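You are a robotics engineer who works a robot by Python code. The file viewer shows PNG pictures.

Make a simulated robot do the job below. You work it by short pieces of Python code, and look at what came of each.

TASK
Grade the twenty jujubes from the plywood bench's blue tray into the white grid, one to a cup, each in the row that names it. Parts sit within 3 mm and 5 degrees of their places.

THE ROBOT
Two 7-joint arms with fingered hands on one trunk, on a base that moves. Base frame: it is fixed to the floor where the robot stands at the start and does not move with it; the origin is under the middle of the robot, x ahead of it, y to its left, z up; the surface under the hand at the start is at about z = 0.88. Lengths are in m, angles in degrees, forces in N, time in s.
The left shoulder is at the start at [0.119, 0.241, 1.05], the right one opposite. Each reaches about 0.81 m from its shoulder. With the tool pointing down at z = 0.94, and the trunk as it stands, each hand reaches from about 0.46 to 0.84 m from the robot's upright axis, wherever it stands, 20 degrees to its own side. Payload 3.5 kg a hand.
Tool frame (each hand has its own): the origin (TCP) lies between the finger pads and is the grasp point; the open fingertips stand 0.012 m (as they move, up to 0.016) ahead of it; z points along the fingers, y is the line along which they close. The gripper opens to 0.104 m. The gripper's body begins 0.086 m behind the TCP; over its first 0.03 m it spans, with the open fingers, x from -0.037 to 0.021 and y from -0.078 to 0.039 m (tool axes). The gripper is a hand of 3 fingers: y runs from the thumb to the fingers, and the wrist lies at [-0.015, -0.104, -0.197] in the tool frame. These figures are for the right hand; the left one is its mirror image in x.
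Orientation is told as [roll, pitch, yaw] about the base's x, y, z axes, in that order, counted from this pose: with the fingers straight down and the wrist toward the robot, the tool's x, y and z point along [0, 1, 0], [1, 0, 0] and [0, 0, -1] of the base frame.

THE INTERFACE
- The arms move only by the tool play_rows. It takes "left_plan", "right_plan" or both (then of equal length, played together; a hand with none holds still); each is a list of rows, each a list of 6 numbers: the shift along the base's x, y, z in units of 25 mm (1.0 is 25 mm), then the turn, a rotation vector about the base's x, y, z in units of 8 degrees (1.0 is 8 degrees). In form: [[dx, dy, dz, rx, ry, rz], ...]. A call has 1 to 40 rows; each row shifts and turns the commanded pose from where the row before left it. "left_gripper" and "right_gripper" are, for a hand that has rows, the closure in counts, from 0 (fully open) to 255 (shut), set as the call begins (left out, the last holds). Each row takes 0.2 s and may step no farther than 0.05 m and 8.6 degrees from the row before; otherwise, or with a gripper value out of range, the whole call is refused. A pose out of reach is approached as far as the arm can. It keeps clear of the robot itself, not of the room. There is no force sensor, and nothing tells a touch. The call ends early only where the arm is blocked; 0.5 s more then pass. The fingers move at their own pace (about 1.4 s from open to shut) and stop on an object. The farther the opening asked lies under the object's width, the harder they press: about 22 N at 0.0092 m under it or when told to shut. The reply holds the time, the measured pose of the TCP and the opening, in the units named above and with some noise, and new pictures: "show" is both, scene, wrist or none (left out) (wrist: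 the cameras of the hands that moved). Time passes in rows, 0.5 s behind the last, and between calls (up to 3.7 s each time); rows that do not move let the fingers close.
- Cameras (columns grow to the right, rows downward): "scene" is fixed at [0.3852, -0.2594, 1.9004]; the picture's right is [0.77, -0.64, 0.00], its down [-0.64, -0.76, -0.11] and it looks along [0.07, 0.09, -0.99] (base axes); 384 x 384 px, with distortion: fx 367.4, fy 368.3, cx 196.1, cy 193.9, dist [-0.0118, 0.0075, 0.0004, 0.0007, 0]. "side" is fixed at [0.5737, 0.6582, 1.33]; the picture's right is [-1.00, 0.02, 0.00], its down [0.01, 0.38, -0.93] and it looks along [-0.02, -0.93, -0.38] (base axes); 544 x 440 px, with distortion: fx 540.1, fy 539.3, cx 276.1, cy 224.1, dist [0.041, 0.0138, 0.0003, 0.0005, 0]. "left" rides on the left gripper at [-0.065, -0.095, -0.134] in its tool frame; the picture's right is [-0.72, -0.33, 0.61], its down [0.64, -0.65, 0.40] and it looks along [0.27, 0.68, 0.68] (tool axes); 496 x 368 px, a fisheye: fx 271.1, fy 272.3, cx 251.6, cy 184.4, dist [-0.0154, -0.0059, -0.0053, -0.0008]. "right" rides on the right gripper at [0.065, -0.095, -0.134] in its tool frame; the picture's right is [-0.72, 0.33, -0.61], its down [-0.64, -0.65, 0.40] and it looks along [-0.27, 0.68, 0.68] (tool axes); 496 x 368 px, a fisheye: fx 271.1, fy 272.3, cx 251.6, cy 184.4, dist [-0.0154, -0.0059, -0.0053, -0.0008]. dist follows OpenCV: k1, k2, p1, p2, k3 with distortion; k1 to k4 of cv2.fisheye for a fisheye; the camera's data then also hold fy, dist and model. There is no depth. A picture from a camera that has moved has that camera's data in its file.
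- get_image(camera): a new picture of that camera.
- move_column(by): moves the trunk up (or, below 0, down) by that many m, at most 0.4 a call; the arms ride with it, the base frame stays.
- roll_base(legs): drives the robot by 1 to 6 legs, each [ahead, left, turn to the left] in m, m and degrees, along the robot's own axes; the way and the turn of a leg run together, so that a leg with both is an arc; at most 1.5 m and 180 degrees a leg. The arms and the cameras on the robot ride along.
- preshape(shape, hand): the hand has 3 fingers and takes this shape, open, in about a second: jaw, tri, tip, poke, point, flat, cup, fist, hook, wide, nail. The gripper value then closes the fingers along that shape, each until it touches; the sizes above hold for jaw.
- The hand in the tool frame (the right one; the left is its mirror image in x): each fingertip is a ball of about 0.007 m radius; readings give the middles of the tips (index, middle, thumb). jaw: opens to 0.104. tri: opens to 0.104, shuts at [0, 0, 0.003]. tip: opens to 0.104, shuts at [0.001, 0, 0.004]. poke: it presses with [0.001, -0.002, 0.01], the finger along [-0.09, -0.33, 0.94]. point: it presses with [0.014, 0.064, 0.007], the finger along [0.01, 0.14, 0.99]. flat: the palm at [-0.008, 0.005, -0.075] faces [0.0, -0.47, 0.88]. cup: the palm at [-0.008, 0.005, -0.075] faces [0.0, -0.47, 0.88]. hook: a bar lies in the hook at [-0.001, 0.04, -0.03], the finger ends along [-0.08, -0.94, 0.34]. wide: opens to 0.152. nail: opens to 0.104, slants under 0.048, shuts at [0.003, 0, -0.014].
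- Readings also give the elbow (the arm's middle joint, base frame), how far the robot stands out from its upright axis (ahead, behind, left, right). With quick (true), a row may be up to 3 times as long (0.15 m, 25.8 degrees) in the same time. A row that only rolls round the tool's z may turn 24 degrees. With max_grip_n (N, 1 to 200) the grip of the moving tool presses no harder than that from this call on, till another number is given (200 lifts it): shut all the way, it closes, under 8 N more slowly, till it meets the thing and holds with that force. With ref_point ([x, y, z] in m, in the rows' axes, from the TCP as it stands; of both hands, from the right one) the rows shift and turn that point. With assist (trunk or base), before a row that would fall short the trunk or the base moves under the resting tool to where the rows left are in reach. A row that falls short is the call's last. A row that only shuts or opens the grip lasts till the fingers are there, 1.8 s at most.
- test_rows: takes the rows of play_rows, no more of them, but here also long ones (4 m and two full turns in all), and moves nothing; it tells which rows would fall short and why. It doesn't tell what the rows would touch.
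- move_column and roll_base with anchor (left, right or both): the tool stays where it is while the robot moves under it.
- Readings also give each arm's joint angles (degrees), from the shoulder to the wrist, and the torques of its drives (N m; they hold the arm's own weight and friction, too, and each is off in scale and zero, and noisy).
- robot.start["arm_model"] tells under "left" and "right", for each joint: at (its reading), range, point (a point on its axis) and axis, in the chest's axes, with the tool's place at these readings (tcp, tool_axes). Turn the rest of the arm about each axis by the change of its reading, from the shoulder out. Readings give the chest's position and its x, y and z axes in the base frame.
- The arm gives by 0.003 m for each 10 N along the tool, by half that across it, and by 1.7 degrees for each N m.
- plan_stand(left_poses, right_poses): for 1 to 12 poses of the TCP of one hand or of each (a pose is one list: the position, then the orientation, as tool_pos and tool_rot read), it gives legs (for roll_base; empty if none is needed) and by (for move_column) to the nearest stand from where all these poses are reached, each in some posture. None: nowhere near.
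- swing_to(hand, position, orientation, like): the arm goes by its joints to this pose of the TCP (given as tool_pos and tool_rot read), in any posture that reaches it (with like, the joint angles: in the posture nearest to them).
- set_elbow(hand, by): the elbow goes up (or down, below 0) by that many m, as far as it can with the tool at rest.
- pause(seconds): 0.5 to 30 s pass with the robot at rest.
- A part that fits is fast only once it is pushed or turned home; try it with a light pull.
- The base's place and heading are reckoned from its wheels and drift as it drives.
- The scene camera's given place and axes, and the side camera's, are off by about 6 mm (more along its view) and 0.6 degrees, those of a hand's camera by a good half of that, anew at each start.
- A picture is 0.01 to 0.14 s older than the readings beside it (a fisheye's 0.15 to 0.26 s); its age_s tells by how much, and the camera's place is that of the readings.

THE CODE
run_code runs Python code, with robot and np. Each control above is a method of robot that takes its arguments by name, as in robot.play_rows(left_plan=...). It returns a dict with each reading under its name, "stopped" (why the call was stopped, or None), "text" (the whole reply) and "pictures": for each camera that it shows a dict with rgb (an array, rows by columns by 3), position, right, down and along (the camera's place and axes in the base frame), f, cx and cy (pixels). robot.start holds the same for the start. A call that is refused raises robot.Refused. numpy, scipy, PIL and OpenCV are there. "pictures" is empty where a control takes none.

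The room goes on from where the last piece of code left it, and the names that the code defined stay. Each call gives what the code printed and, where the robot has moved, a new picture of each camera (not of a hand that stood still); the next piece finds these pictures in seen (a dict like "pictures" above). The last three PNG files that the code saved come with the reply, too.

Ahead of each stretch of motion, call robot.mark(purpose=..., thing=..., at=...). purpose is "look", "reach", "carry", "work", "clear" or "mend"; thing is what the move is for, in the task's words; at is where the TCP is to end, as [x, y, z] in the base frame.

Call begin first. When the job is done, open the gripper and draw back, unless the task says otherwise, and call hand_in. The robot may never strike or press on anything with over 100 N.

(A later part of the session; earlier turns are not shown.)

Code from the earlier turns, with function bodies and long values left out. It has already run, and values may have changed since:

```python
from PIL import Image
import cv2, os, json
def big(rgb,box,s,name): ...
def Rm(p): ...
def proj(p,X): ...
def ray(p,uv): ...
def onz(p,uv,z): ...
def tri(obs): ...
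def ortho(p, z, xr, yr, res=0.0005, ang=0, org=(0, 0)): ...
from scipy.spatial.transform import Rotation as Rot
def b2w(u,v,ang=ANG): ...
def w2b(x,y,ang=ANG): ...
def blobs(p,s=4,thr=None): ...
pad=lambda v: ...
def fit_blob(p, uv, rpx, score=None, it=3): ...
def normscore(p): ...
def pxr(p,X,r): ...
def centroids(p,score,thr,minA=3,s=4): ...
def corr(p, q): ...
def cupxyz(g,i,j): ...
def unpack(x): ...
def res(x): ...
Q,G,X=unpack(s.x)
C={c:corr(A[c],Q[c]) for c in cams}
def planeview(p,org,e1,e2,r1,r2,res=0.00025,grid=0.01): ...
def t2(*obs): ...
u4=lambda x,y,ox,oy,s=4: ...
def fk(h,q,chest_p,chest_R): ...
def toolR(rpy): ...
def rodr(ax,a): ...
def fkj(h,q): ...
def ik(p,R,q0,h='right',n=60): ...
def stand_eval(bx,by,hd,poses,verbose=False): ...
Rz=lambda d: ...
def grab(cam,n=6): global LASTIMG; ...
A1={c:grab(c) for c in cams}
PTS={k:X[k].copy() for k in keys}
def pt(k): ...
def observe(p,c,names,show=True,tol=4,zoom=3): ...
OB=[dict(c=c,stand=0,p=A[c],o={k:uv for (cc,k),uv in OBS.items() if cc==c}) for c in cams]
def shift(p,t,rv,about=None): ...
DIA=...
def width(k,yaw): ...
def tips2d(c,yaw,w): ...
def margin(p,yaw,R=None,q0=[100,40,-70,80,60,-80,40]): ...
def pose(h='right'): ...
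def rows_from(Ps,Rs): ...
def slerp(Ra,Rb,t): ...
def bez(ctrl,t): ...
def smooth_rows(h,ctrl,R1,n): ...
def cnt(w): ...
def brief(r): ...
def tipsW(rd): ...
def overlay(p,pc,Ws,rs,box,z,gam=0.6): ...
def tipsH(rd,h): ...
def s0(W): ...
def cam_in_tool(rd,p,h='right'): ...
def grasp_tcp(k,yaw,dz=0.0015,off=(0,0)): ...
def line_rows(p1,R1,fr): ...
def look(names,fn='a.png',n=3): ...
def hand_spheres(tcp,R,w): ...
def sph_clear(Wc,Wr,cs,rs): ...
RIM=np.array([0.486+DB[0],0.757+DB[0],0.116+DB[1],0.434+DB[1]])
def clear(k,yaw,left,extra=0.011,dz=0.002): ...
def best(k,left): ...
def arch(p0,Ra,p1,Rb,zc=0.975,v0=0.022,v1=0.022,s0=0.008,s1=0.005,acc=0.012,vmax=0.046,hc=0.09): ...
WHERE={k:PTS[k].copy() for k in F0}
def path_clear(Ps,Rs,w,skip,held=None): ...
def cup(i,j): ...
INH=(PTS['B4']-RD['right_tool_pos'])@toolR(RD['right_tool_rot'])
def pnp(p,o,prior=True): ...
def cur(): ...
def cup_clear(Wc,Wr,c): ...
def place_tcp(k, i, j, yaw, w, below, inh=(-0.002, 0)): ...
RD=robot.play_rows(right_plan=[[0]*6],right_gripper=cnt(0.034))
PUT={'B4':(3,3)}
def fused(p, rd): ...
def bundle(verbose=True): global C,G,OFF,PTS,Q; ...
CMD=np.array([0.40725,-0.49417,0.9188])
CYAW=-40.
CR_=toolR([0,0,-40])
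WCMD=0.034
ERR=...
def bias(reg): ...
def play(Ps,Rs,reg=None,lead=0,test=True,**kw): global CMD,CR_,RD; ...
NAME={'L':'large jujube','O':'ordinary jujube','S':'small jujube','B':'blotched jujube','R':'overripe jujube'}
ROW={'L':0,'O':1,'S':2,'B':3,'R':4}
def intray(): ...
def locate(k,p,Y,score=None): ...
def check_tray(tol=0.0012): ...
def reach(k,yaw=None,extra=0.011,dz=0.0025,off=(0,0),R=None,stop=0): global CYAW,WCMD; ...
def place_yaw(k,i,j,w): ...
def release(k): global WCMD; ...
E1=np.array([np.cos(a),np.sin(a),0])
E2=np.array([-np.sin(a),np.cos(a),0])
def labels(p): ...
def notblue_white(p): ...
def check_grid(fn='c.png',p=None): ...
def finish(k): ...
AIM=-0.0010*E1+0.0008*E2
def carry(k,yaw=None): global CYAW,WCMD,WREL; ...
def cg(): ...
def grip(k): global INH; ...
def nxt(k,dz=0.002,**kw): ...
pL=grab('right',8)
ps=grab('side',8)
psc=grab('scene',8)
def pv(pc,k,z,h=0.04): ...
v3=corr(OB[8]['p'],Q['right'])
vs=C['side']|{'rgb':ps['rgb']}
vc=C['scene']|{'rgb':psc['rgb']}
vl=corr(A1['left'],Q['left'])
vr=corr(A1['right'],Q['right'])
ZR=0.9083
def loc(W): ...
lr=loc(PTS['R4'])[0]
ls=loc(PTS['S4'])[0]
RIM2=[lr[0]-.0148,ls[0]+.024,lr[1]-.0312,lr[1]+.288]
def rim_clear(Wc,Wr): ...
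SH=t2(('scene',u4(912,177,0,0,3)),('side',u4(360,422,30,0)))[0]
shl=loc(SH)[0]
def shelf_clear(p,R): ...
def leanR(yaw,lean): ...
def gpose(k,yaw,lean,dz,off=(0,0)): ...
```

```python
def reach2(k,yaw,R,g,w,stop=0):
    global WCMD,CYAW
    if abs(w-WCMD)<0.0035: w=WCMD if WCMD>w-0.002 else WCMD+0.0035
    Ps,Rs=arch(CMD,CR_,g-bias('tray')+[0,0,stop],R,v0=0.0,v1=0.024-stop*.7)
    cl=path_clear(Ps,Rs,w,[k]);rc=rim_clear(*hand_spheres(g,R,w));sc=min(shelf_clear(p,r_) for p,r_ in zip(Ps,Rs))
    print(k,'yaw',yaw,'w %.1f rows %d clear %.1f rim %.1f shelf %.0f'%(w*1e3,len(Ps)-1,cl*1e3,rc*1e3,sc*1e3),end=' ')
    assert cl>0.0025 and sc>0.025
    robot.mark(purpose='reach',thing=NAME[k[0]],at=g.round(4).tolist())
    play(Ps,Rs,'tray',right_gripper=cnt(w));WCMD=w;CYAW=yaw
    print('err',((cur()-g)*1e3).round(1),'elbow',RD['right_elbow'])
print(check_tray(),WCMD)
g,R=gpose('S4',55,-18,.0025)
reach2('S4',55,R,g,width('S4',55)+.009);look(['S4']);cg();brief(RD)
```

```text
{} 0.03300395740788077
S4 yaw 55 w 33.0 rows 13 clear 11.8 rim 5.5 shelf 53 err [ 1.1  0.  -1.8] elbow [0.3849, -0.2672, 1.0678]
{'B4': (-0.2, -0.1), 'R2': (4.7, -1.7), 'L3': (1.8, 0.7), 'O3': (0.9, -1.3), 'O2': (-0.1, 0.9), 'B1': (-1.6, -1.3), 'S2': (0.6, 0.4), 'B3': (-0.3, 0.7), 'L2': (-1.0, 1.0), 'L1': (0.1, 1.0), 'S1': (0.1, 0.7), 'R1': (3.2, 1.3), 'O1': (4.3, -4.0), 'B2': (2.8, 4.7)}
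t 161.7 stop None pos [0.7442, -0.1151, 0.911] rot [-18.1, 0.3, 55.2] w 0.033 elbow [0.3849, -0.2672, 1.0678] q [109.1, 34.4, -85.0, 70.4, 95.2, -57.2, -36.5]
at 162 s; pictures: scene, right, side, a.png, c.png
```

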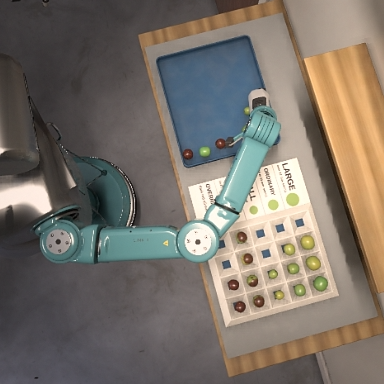

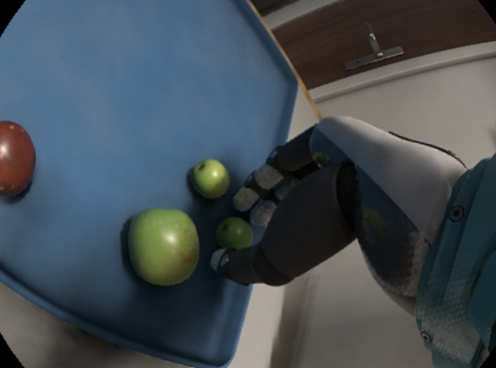

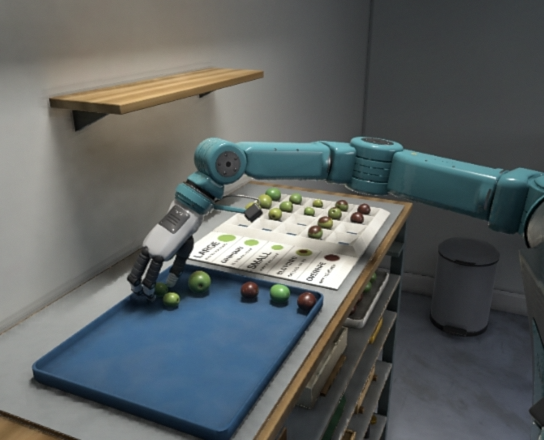

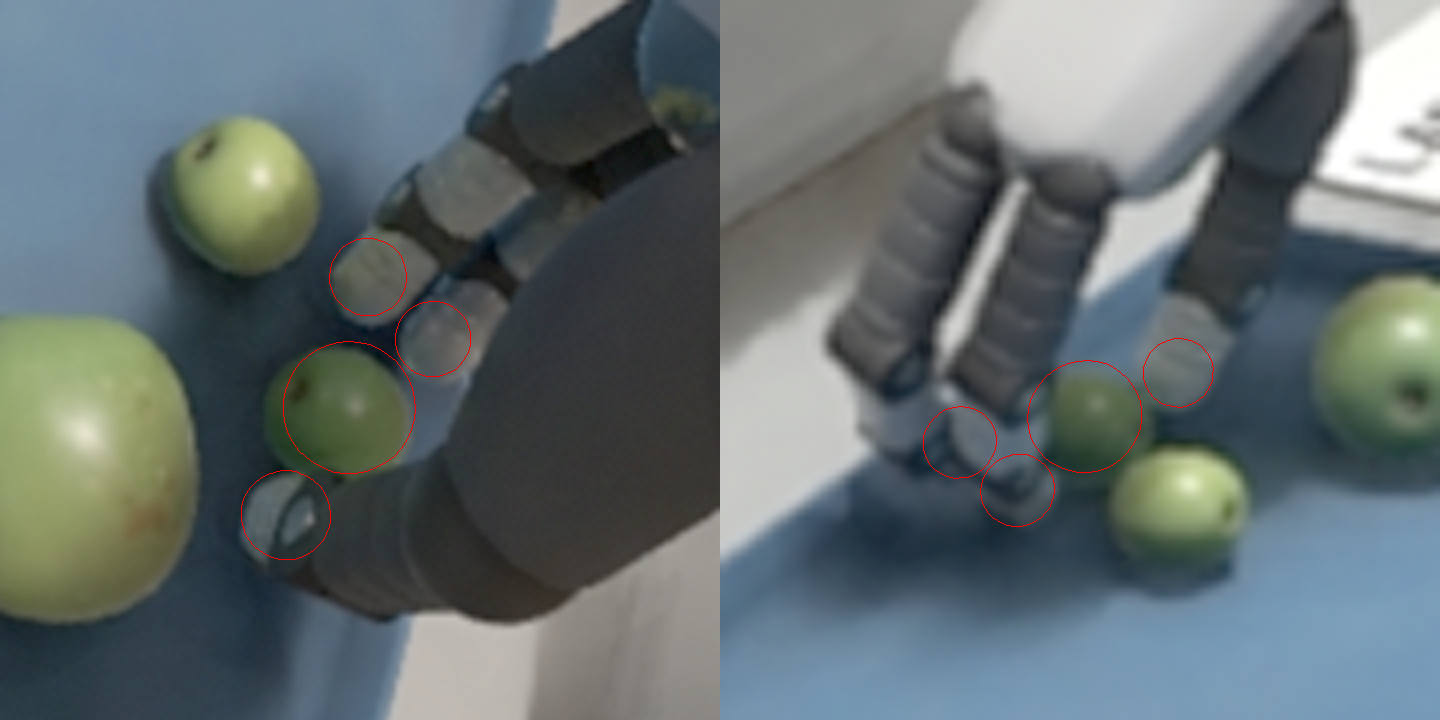

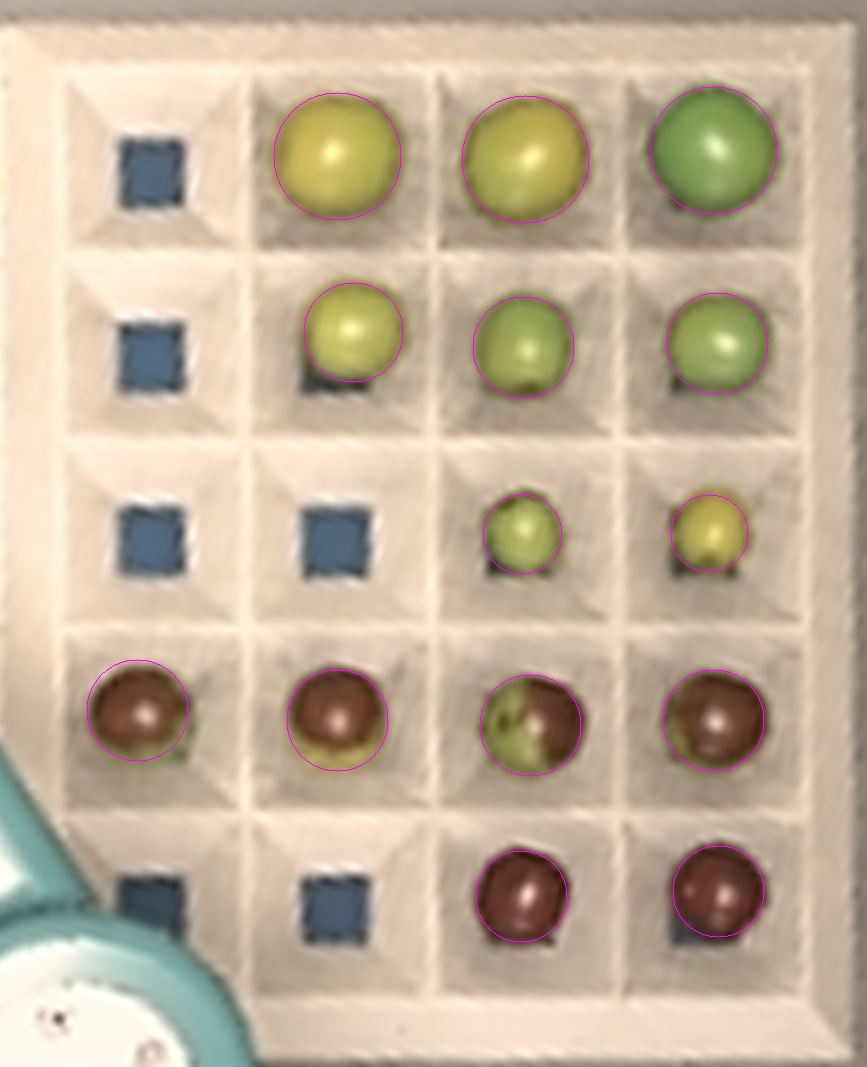

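```python
def place_pose(k,i,j,R,w,inh,mg=0.0002):
    c=cup(i,j);p=c+[0,0,DIA[k]/2e3+0.0008]-R@inh;z0=p[2]-.0008
    while cup_clear(*hand_spheres(p,R,w),c)<mg: p[2]+=0.00025
    return p,p[2]-z0
def carry(k,yaws=range(-70,36,5),dry=False):
    global WCMD,CYAW,WREL
    i=ROW[k[0]];j=max(jj for jj in range(4) if (i,jj) not in PUT.values())
    WREL=max(RD['right_grip_width']+0.0065,width(k,CYAW)+0.0025)
    inh=np.array([-0.002,0,float(np.clip(INH[2],.003,.009))]);b=None
    for y in yaws:
        R=Rz(y-CYAW)@CR_;p,drop=place_pose(k,i,j,R,WREL,inh)
        cl=sph_clear(*hand_spheres(p,R,WREL),[WHERE[n] for n in PUT],[DIA[n]/2e3*1.1+.002 for n in PUT])
        mg=min(margin([*p[:2],z],0,R)[0] for z in(0.92,0.975));sc=shelf_clear(np.r_[p[:2],.975],R)
        c=0.2*((y+25)/40)**2+0.15*((y-CYAW)/40)**2+10*np.exp(-cl/.003)+4*np.exp(-max(mg,-20)/7)+drop*250+(100 if sc<.03 else 0)
        if b is None or c<b[0]: b=(c,y,R,p+AIM,drop)
    _,yaw,R,tg,drop=b
    Ps,Rs=arch(CMD,CR_,tg-bias('grid'),R)
    cl=path_clear(Ps,Rs,WREL,[k],k);sc=min(shelf_clear(p,r_) for p,r_ in zip(Ps,Rs))
    print('  to cup',i,j,'yaw',yaw,'rows',len(Ps)-1,'clear %.1f drop %.1f shelf %.0f wrel %.1f'%(cl*1e3,drop*1e3,sc*1e3,WREL*1e3),end=' ')
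    assert cl>0.002 and sc>.025
    if dry: return
    robot.mark(purpose='carry',thing=NAME[k[0]],at=tg.round(4).tolist())
    play(Ps,Rs,'grid');CYAW=yaw
    print('err',((cur()-tg)*1e3).round(1),'w',RD['right_grip_width'],'elbow',RD['right_elbow'])
    assert RD['right_grip_width']>DIA[k]/1e3-0.009
    PUT[k]=(i,j);WHERE[k]=cup(i,j)+[0,0,DIA[k]/2e3]
for k,(a_,b_) in check_grid().items(): WHERE[k]=cup(*PUT[k])+(a_*E1+b_*E2)/1e3+[0,0,DIA[k]/2e3]
print([ (np.array(e)*1e3).round(1).tolist() for e in ERR['grid']],bias('grid'))
grip('S4');look(['S4'],'b.png')
INH[2]+=0.001
carry('S4',dry=True)
```

```text
[[-1.7, 0.8, -0.5], [-0.5, 0.6, 0.5], [0.4, -0.5, -1.0], [0.3, 0.6, -0.6], [0.3, -0.5, -1.2], [1.9, -0.3, 0.0], [0.8, 1.9, 0.8], [2.3, -0.5, -0.6], [0.1, -1.3, 0.8], [-0.7, 1.7, 0.6], [1.3, 1.1, -0.4], [3.3, 1.6, 0.2], [1.6, 1.2, 0.3], [2.8, 0.7, 0.1], [2.2, 1.2, -0.5]] [1.57282469e-03 1.11026892e-03 4.01579431e-05]
  grip 0.0144 span-12: 0.0201 dia 21.5 in hand [-0.9 -1.2  4.8] [[0.0059, 0.0159, 0.0039], [-0.0115, 0.014, 0.0036], [-0.0003, -0.0171, 0.0023]]
  to cup 2 1 yaw 20 rows 14 clear 11.3 drop 5.3 shelf 53 wrel 24.0
at 163 s; pictures: scene, right, side, c.png, b.png
```

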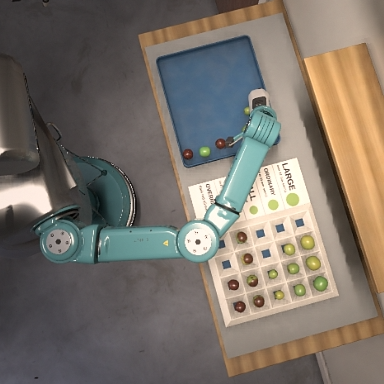

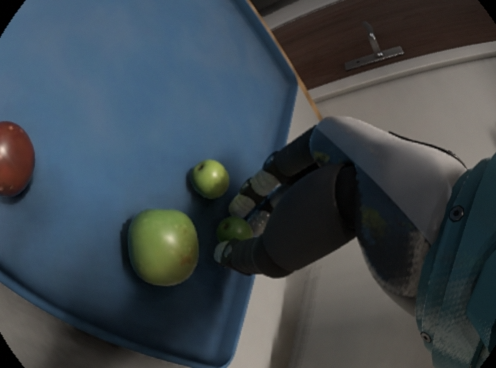

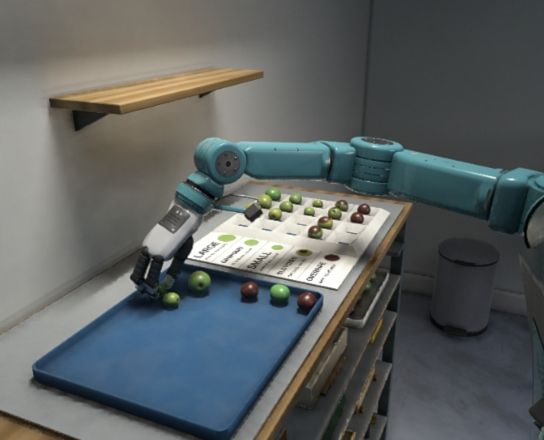

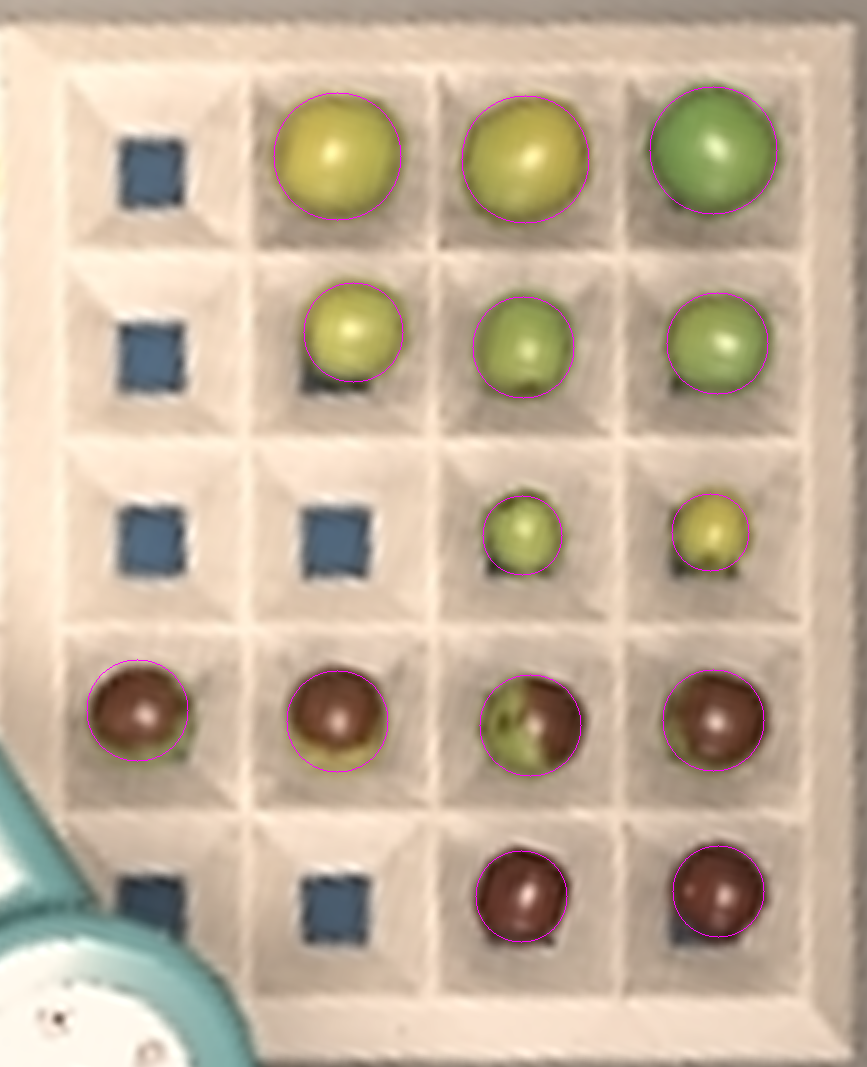

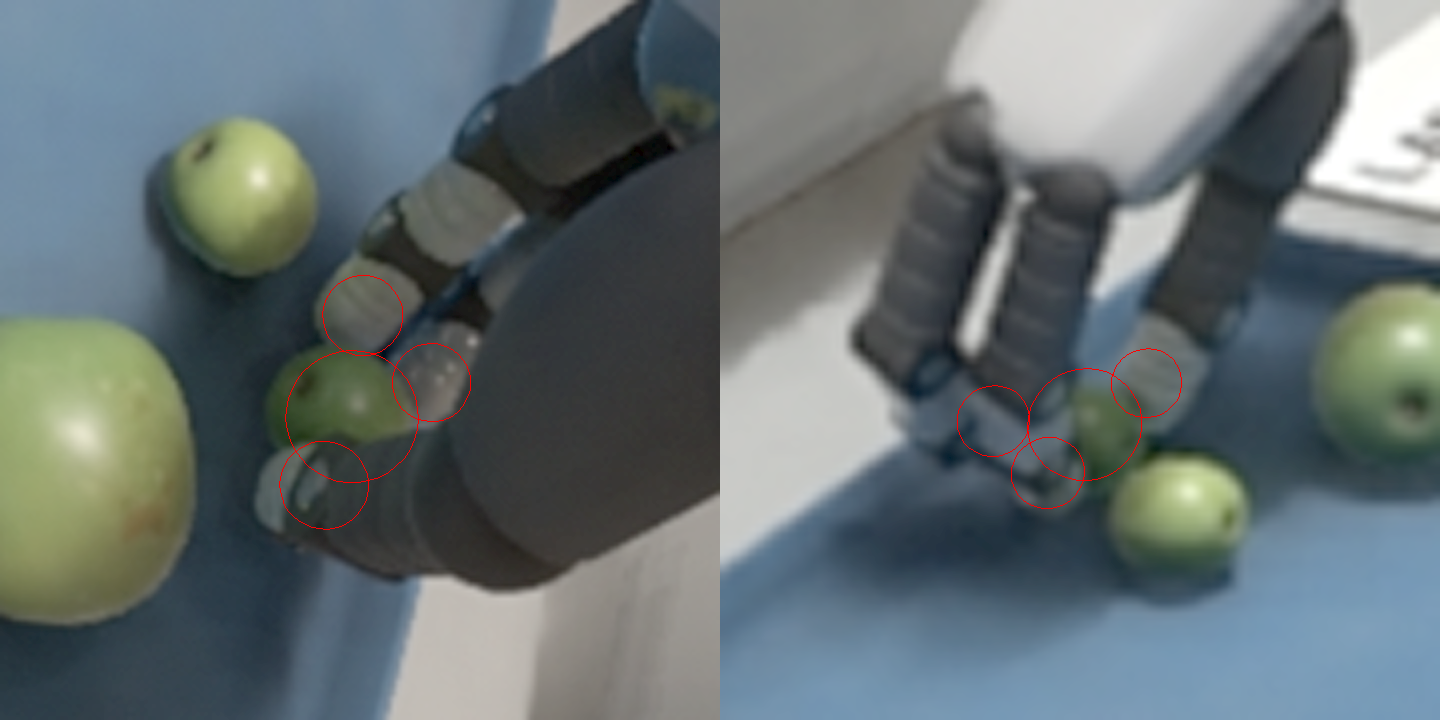

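```python
def bias(reg): e=ERR[reg][-(4 if reg=='grid' else 8):];return np.sum(e,0)/(len(e)+0.2)
print([ (np.array(e)*1e3).round(1).tolist() for e in ERR['tray'][-12:]])
carry('S4');release('S4');nxt('S3',dz=0.0025);cg()
```

```text
[[-0.1, 0.3, -1.3], [-0.1, 0.0, -1.3], [1.7, 1.6, 0.5], [1.6, 1.9, 0.8], [0.7, -0.4, -0.3], [0.6, -0.4, -0.0], [2.5, 2.2, 0.3], [2.4, 2.1, 0.4], [1.3, 1.5, -0.3], [1.3, 1.4, -0.1], [2.4, 1.0, -1.8], [2.5, 1.5, -1.1]]
  to cup 2 1 yaw 20 rows 14 clear 11.3 drop 5.3 shelf 53 wrel 24.0 err [-0.1  1.9  0.5] w 0.0148 elbow [0.1122, -0.3802, 1.0541]
moved: {}
S3 yaw -20.0 w 34.6 rows 14 clear 20.9 rim 27.9 err [ 1.4  0.8 -0.8] elbow [0.4056, -0.2416, 1.0883]
{'B4': (-0.2, -0.1), 'R2': (4.8, -1.6), 'L3': (1.8, 0.7), 'O3': (0.9, -1.2), 'O2': (-0.2, 0.9), 'B1': (-1.6, -1.2), 'S2': (0.7, 0.3), 'B3': (-0.3, 0.7), 'L2': (-1.1, 1.1), 'L1': (0.1, 1.0), 'S1': (0.0, 0.6), 'R1': (3.3, 1.3), 'O1': (4.3, -4.0), 'B2': (2.7, 4.8), 'S4': (6.2, -4.9)}
at 171 s; pictures: scene, right, side, a.png, c.png
```

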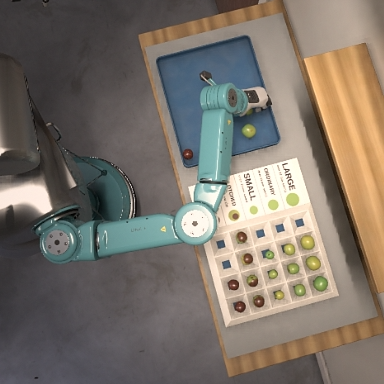

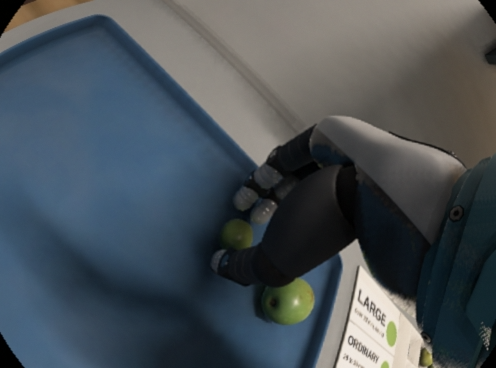

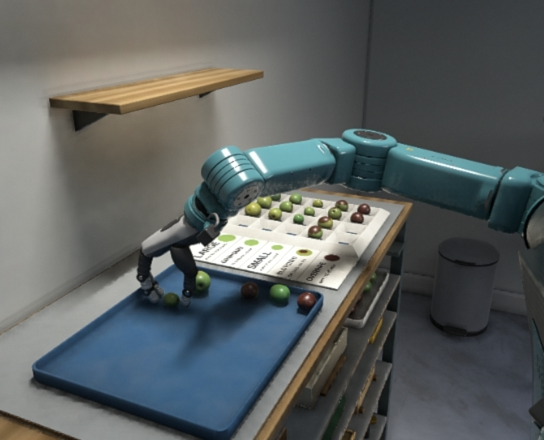

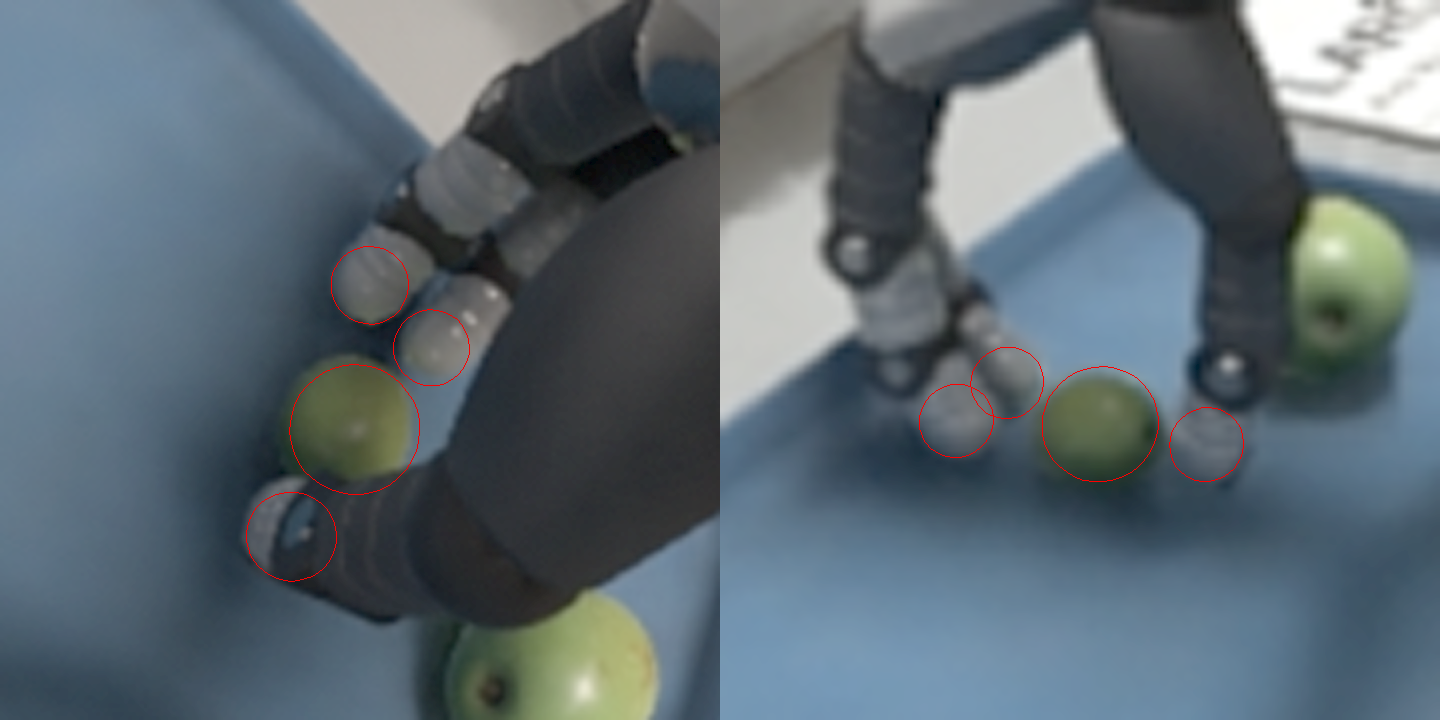

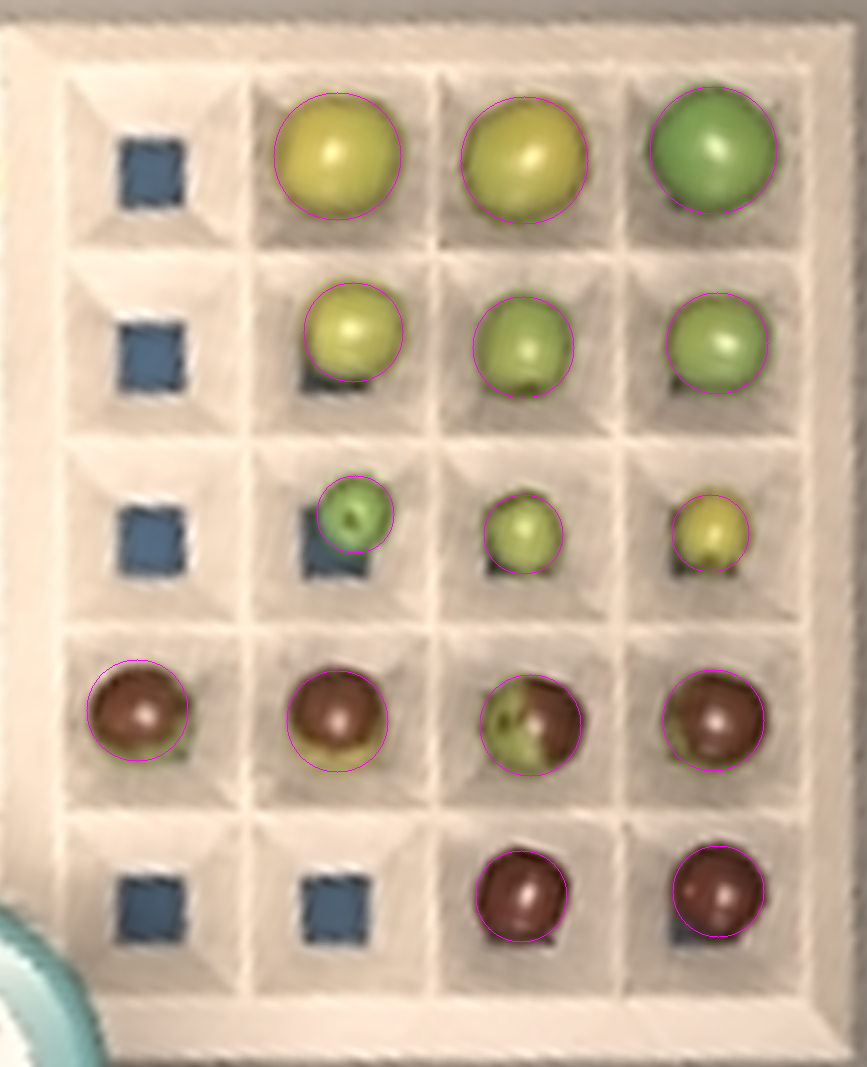

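```python
def upd():
    o=check_grid()
    for k,(a_,b_) in o.items(): WHERE[k]=cup(*PUT[k])+(a_*E1+b_*E2)/1e3+[0,0,DIA[k]/2e3]
    print({k:(float(a),float(b)) for k,(a,b) in o.items()});return o
upd()
grip('S3');INH[2]+=0.0007;carry('S3');release('S3');nxt('L4',dz=0.003,yaw=5.);upd()
```

```text
{'B4': (-0.2, -0.1), 'R2': (4.8, -1.6), 'L3': (1.7, 0.8), 'O3': (0.9, -1.2), 'O2': (-0.2, 1.0), 'B1': (-1.6, -1.2), 'S2': (0.7, 0.3), 'B3': (-0.4, 0.7), 'L2': (-1.1, 1.1), 'L1': (0.2, 0.9), 'S1': (0.0, 0.6), 'R1': (3.3, 1.3), 'O1': (4.3, -4.0), 'B2': (2.7, 4.8), 'S4': (6.2, -4.9)}
  grip 0.0164 span-12: 0.0199 dia 21.3 in hand [-3.  -1.   5.7] [[0.0066, 0.0135, 0.0045], [-0.0114, 0.0148, 0.0037], [0.0002, -0.0178, 0.003]]
  to cup 2 0 yaw 20 rows 13 clear 17.5 drop 3.3 shelf 117 wrel 26.1 err [ 0.1  0.6 -1. ] w 0.0162 elbow [0.1594, -0.3791, 1.0586]
moved: {}
L4 yaw 5.0 w 45.1 rows 12 clear 24.8 rim 31.3 err [-0.3  0.7  1.3] elbow [0.3497, -0.307, 1.0773]
{'B4': (-0.2, -0.1), 'R2': (4.8, -1.6), 'L3': (1.7, 0.7), 'O3': (0.9, -1.3), 'O2': (-0.2, 1.0), 'B1': (-1.6, -1.2), 'S2': (0.7, 0.3), 'B3': (-0.4, 0.7), 'L2': (-1.0, 1.1), 'L1': (0.1, 1.0), 'S1': (-0.1, 0.5), 'R1': (3.2, 1.4), 'O1': (4.3, -4.0), 'B2': (3.0, 4.7), 'S4': (6.3, -4.9), 'S3': (1.3, -2.4)}
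at 180 s; pictures: scene, right, side, a.png, c.png
```

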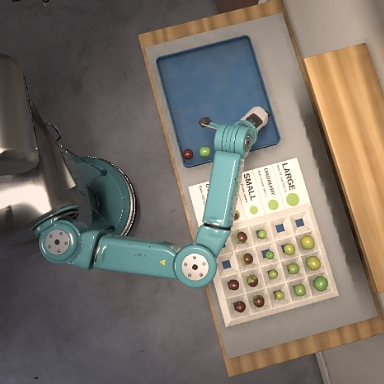

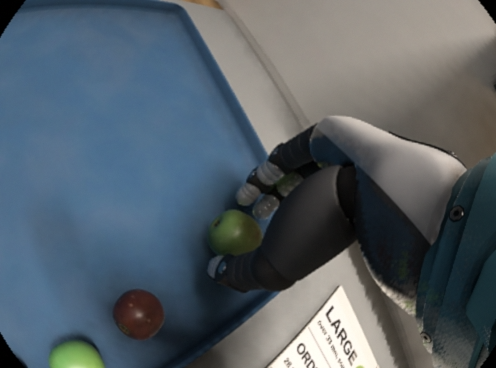

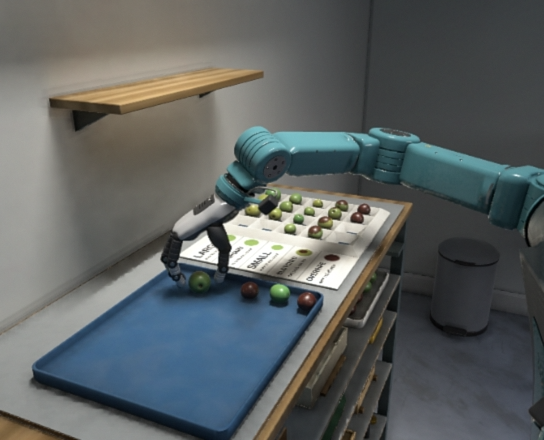

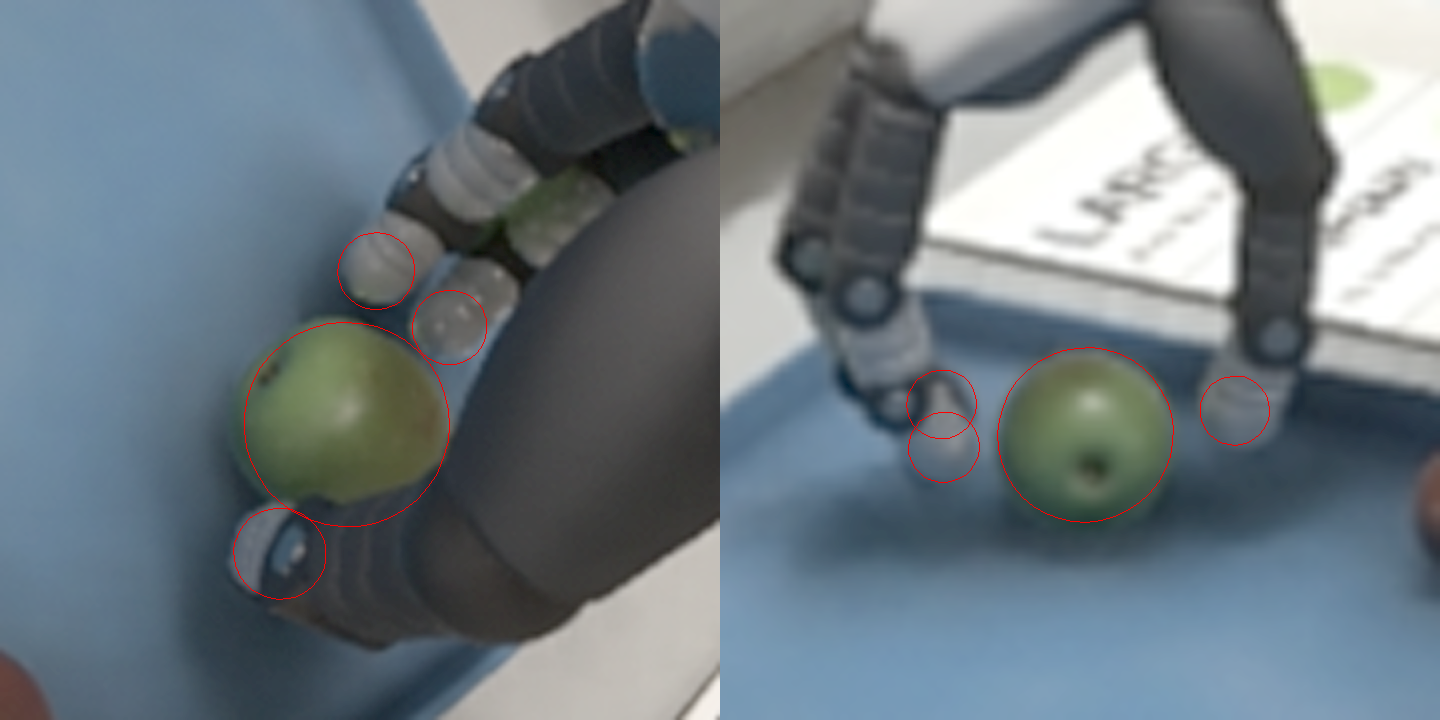

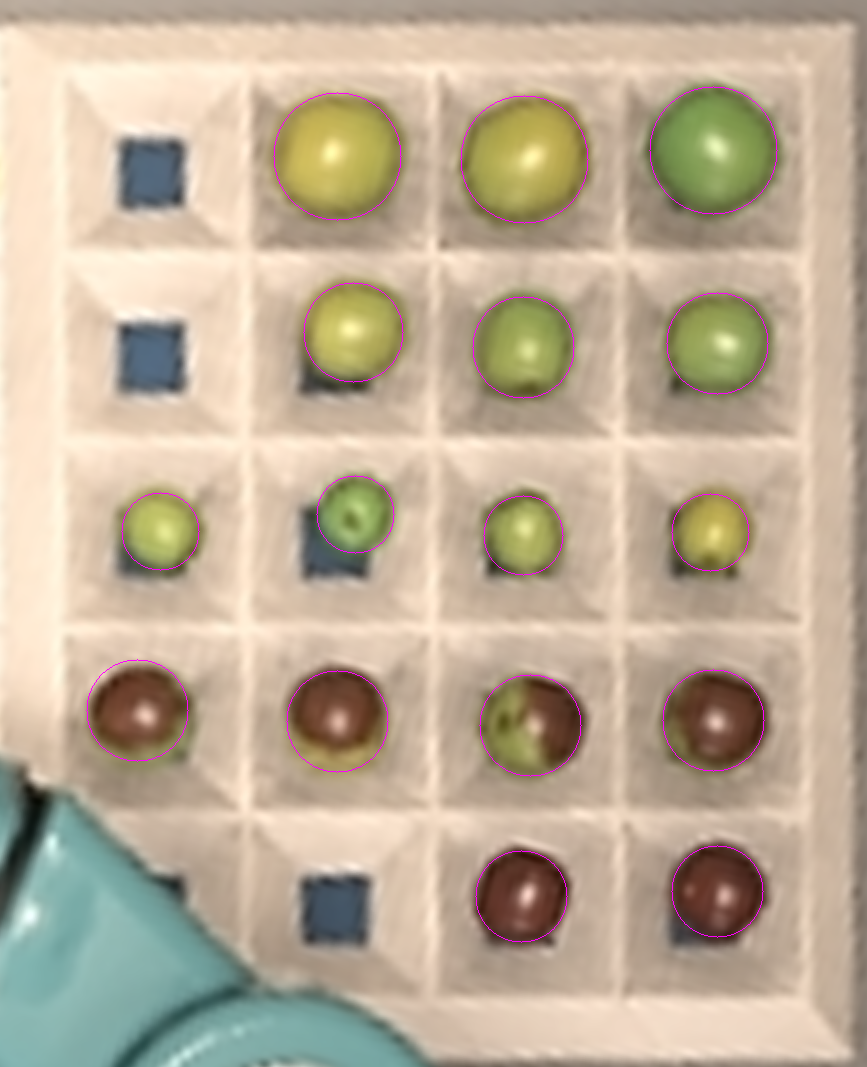

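```python
grip('L4');carry('L4');release('L4')
pL=grab('right',8);Image.fromarray(labels(pL)).save('c.png')
def gpose2(k,yaw,lean,pitch,dz,off=(0,0)):
    R=leanR(yaw,lean)@Rot.from_euler('x',pitch,degrees=True).as_matrix();return PTS[k]+R@np.array([0.002+off[0],off[1],-0.0037])+[0,0,dz],R
out=[]
for yaw in (40,45,50,55,60):
  for lean in (0,8):
    for pitch in (0,5,10):
      for dz in (.003,):
        w=width('R4',yaw)+.008;g,R=gpose2('R4',yaw,lean,pitch,dz);Wc,Wr=hand_spheres(g,R,w)
        print(yaw,lean,pitch,'rim %.1f nb %.1f'%(rim_clear(Wc,Wr)*1e3,sph_clear(Wc,Wr,[PTS['O4']],[.016])*1e3),'tipz',((Wc[[0,5,9],2]-PTS['R4'][2])*1e3).round(1),'ik',round(margin(g,0,R)[0]))
print(check_tray())
```

```text
grip 0.0297 span-12: 0.0323 dia 34 in hand [-2.4  0.3  8.2] [[0.0058, 0.0194, 0.0033], [-0.0105, 0.0216, 0.0037], [0.0, -0.0238, 0.0031]]
  to cup 0 0 yaw -10 rows 12 clear 17.9 drop 0.8 shelf 63 wrel 36.6 err [ 0.5 -1.4  1.2] w 0.029 elbow [0.2525, -0.3617, 1.0652]
40 0 0 rim -0.7 nb 13.6 tipz [3.7 3.  3. ] ik 15
40 0 5 rim 1.3 nb 13.4 tipz [5.9 0.9 0.9] ik 18
40 0 10 rim 3.4 nb 13.4 tipz [ 8.  -1.1 -1.1] ik 21
40 8 0 rim -0.4 nb 13.6 tipz [4.  4.2 1.7] ik 20
40 8 5 rim 1.7 nb 13.8 tipz [ 6.1  2.1 -0.3] ik 23
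40 8 10 rim 3.8 nb 13.7 tipz [ 8.2  0.1 -2.4] ik 27
45 0 0 rim 0.1 nb 15.8 tipz [3.7 3.  3. ] ik 17
45 0 5 rim 2.0 nb 15.6 tipz [5.9 0.9 0.9] ik 20
45 0 10 rim 4.0 nb 15.6 tipz [ 8.  -1.1 -1.1] ik 23
45 8 0 rim 0.4 nb 15.8 tipz [4.  4.2 1.7] ik 23
45 8 5 rim 2.4 nb 16.0 tipz [ 6.1  2.1 -0.3] ik 25
45 8 10 rim 4.5 nb 16.2 tipz [ 8.2  0.1 -2.4] ik 28
50 0 0 rim 1.1 nb 18.0 tipz [3.7 3.  3. ] ik 19
50 0 5 rim 2.8 nb 17.9 tipz [5.9 0.9 0.9] ik 21
50 0 10 rim 4.8 nb 17.8 tipz [ 8.  -1.1 -1.1] ik 24
50 8 0 rim 1.3 nb 18.0 tipz [4.  4.2 1.7] ik 25
50 8 5 rim 3.2 nb 18.2 tipz [ 6.1  2.1 -0.3] ik 27
50 8 10 rim 5.2 nb 18.4 tipz [ 8.2  0.1 -2.4] ik 30
55 0 0 rim 1.8 nb 20.2 tipz [3.7 3.  3. ] ik 21
55 0 5 rim 3.5 nb 20.1 tipz [5.9 0.9 0.9] ik 23
55 0 10 rim 3.9 nb 20.0 tipz [ 8.  -1.1 -1.1] ik 25
55 8 0 rim 2.0 nb 20.2 tipz [4.  4.2 1.7] ik 27
55 8 5 rim 3.7 nb 20.4 tipz [ 6.1  2.1 -0.3] ik 29
55 8 10 rim 3.6 nb 20.5 tipz [ 8.2  0.1 -2.4] ik 32
60 0 0 rim 1.8 nb 22.4 tipz [3.7 3.  3. ] ik 23
60 0 5 rim 2.3 nb 22.3 tipz [5.9 0.9 0.9] ik 25
60 0 10 rim 1.8 nb 22.1 tipz [ 8.  -1.1 -1.1] ik 27
60 8 0 rim 2.0 nb 22.4 tipz [4.  4.2 1.7] ik 30
60 8 5 rim 2.5 nb 22.6 tipz [ 6.1  2.1 -0.3] ik 32
60 8 10 rim 1.5 nb 22.7 tipz [ 8.2  0.1 -2.4] ik 33
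{}
at 185 s; pictures: scene, right, side, c.png
```

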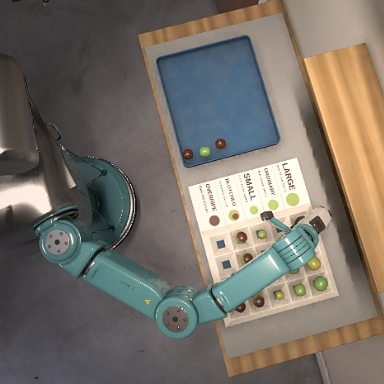

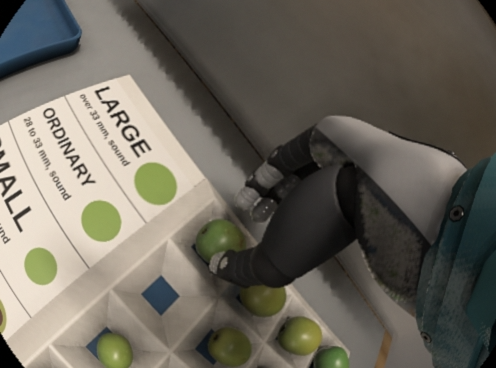

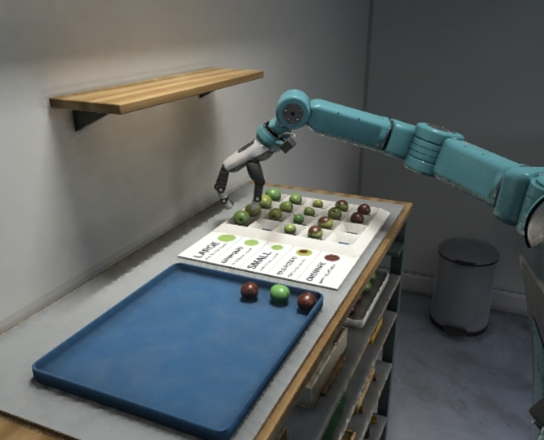

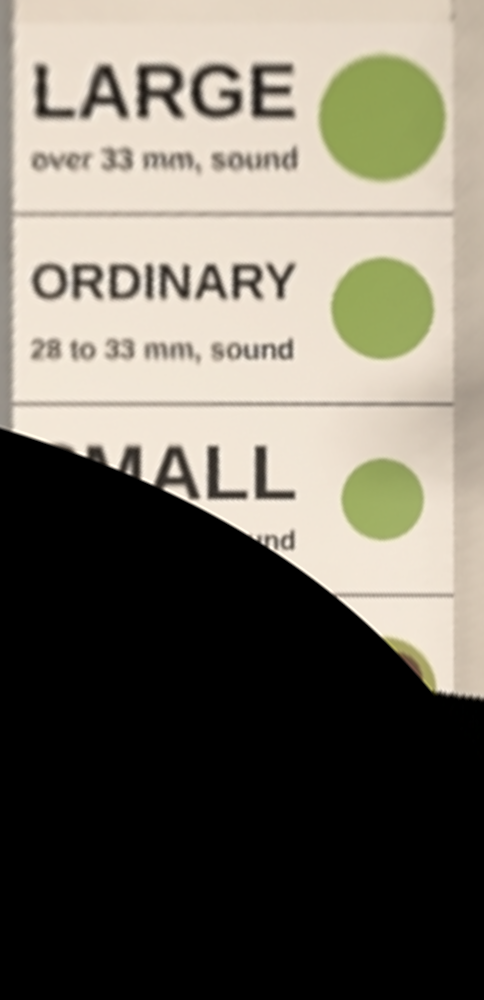

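```python
g,R=gpose2('R4',52,0,8,.003)
reach2('R4',52,R,g,width('R4',52)+.008);look(['R4']);brief(RD)
```

```text
R4 yaw 52 w 36.6 rows 13 clear 14.7 rim 4.3 shelf 63 err [-0.4 -0.5 -0.3] elbow [0.2925, -0.3458, 1.071]
t 188.1 stop None pos [0.5101, -0.0707, 0.9165] rot [0.2, 8.0, 52.4] w 0.0354 elbow [0.2925, -0.3458, 1.071] q [110.5, 57.3, -80.7, 120.5, 98.2, -71.0, 1.7]
at 188 s; pictures: scene, right, side, a.png
```

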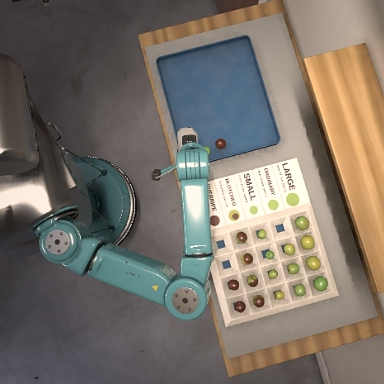

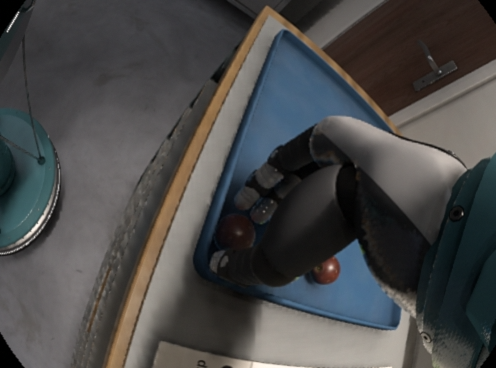

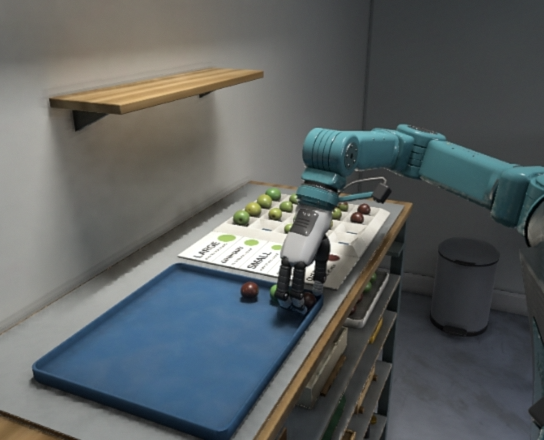

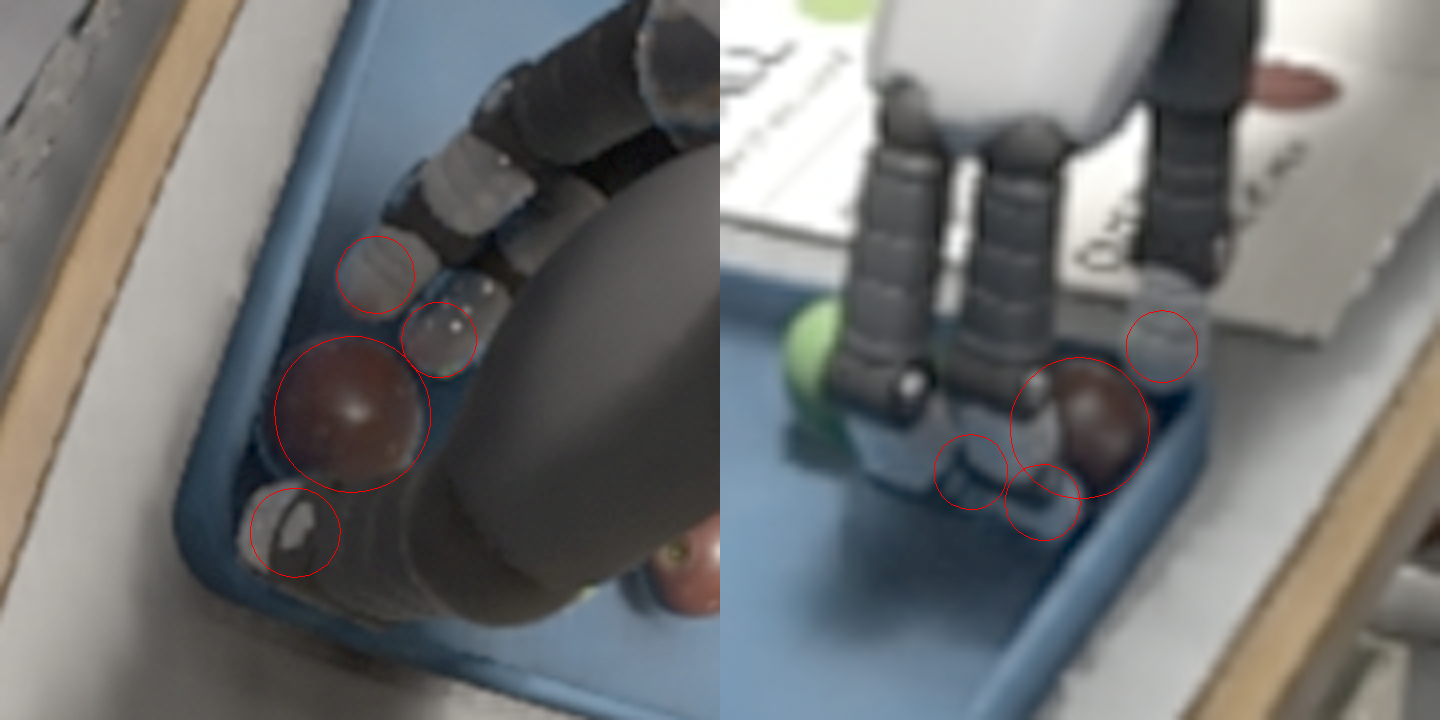

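```python
def carry(k,yaws=range(-70,36,5),dry=False):
    global WCMD,CYAW,WREL
    i=ROW[k[0]];j=max(jj for jj in range(4) if (i,jj) not in PUT.values())
    WREL=max(RD['right_grip_width']+0.0065,width(k,CYAW)+0.0025)
    inh=np.array([-0.0025,0,float(np.clip(INH[2],.003,.009))]);b=None
    for y in yaws:
        R=toolR([0,0,y]);p,drop=place_pose(k,i,j,R,WREL,inh)
        cl=sph_clear(*hand_spheres(p,R,WREL),[WHERE[n] for n in PUT],[DIA[n]/2e3*1.1+.002 for n in PUT])
        mg=min(margin([*p[:2],z],0,R)[0] for z in(0.92,0.975));sc=shelf_clear(np.r_[p[:2],.975],R)
        c=0.2*((y+25)/40)**2+0.15*((y-CYAW)/40)**2+10*np.exp(-cl/.003)+4*np.exp(-max(mg,-20)/7)+drop*250+(100 if sc<.03 else 0)
        if b is None or c<b[0]: b=(c,y,R,p+AIM,drop)
    _,yaw,R,tg,drop=b
    Ps,Rs=arch(CMD,CR_,tg-bias('grid'),R)
    cl=path_clear(Ps,Rs,WREL,[k],k);sc=min(shelf_clear(p,r_) for p,r_ in zip(Ps,Rs))
    print('  to cup',i,j,'yaw',yaw,'rows',len(Ps)-1,'clear %.1f drop %.1f shelf %.0f wrel %.1f'%(cl*1e3,drop*1e3,sc*1e3,WREL*1e3),end=' ')
    assert cl>0.002 and sc>.025
    if dry: return
    robot.mark(purpose='carry',thing=NAME[k[0]],at=tg.round(4).tolist())
    play(Ps,Rs,'grid');CYAW=yaw
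    print('err',((cur()-tg)*1e3).round(1),'w',RD['right_grip_width'],'elbow',RD['right_elbow'])
    assert RD['right_grip_width']>DIA[k]/1e3-0.009
    PUT[k]=(i,j);WHERE[k]=cup(i,j)+[0,0,DIA[k]/2e3]
grip('R4');look(['R4'],'b.png');INH[2]+=0.0007;carry('R4');release('R4')
for y in (10,20,25,30,40):
    g,R=gpose('R3',y,0,.0035);Wc,Wr=hand_spheres(g,R,width('R3',y)+.010);print(y,round(rim_clear(Wc,Wr)*1e3,1),round(sph_clear(Wc,Wr,[PTS['O4']],[.0158])*1e3,1))
print(check_tray())
```

```text
grip 0.0211 span-12: 0.0249 dia 25.8 in hand [-1.8  1.1  6.6] [[0.006, 0.0183, 0.0034], [-0.0112, 0.0191, 0.0035], [-0.0004, -0.0182, 0.003]]
  to cup 4 1 yaw 20 rows 13 clear 15.2 drop 1.3 shelf 214 wrel 31.1 err [ 0.2 -1.1  0.7] w 0.0219 elbow [0.0408, -0.3602, 1.0498]
10 17.3 1.2
20 14.1 5.2
25 12.7 7.5
30 11.6 9.9
40 9.4 14.3
{}
at 194 s; pictures: scene, right, side, b.png
```

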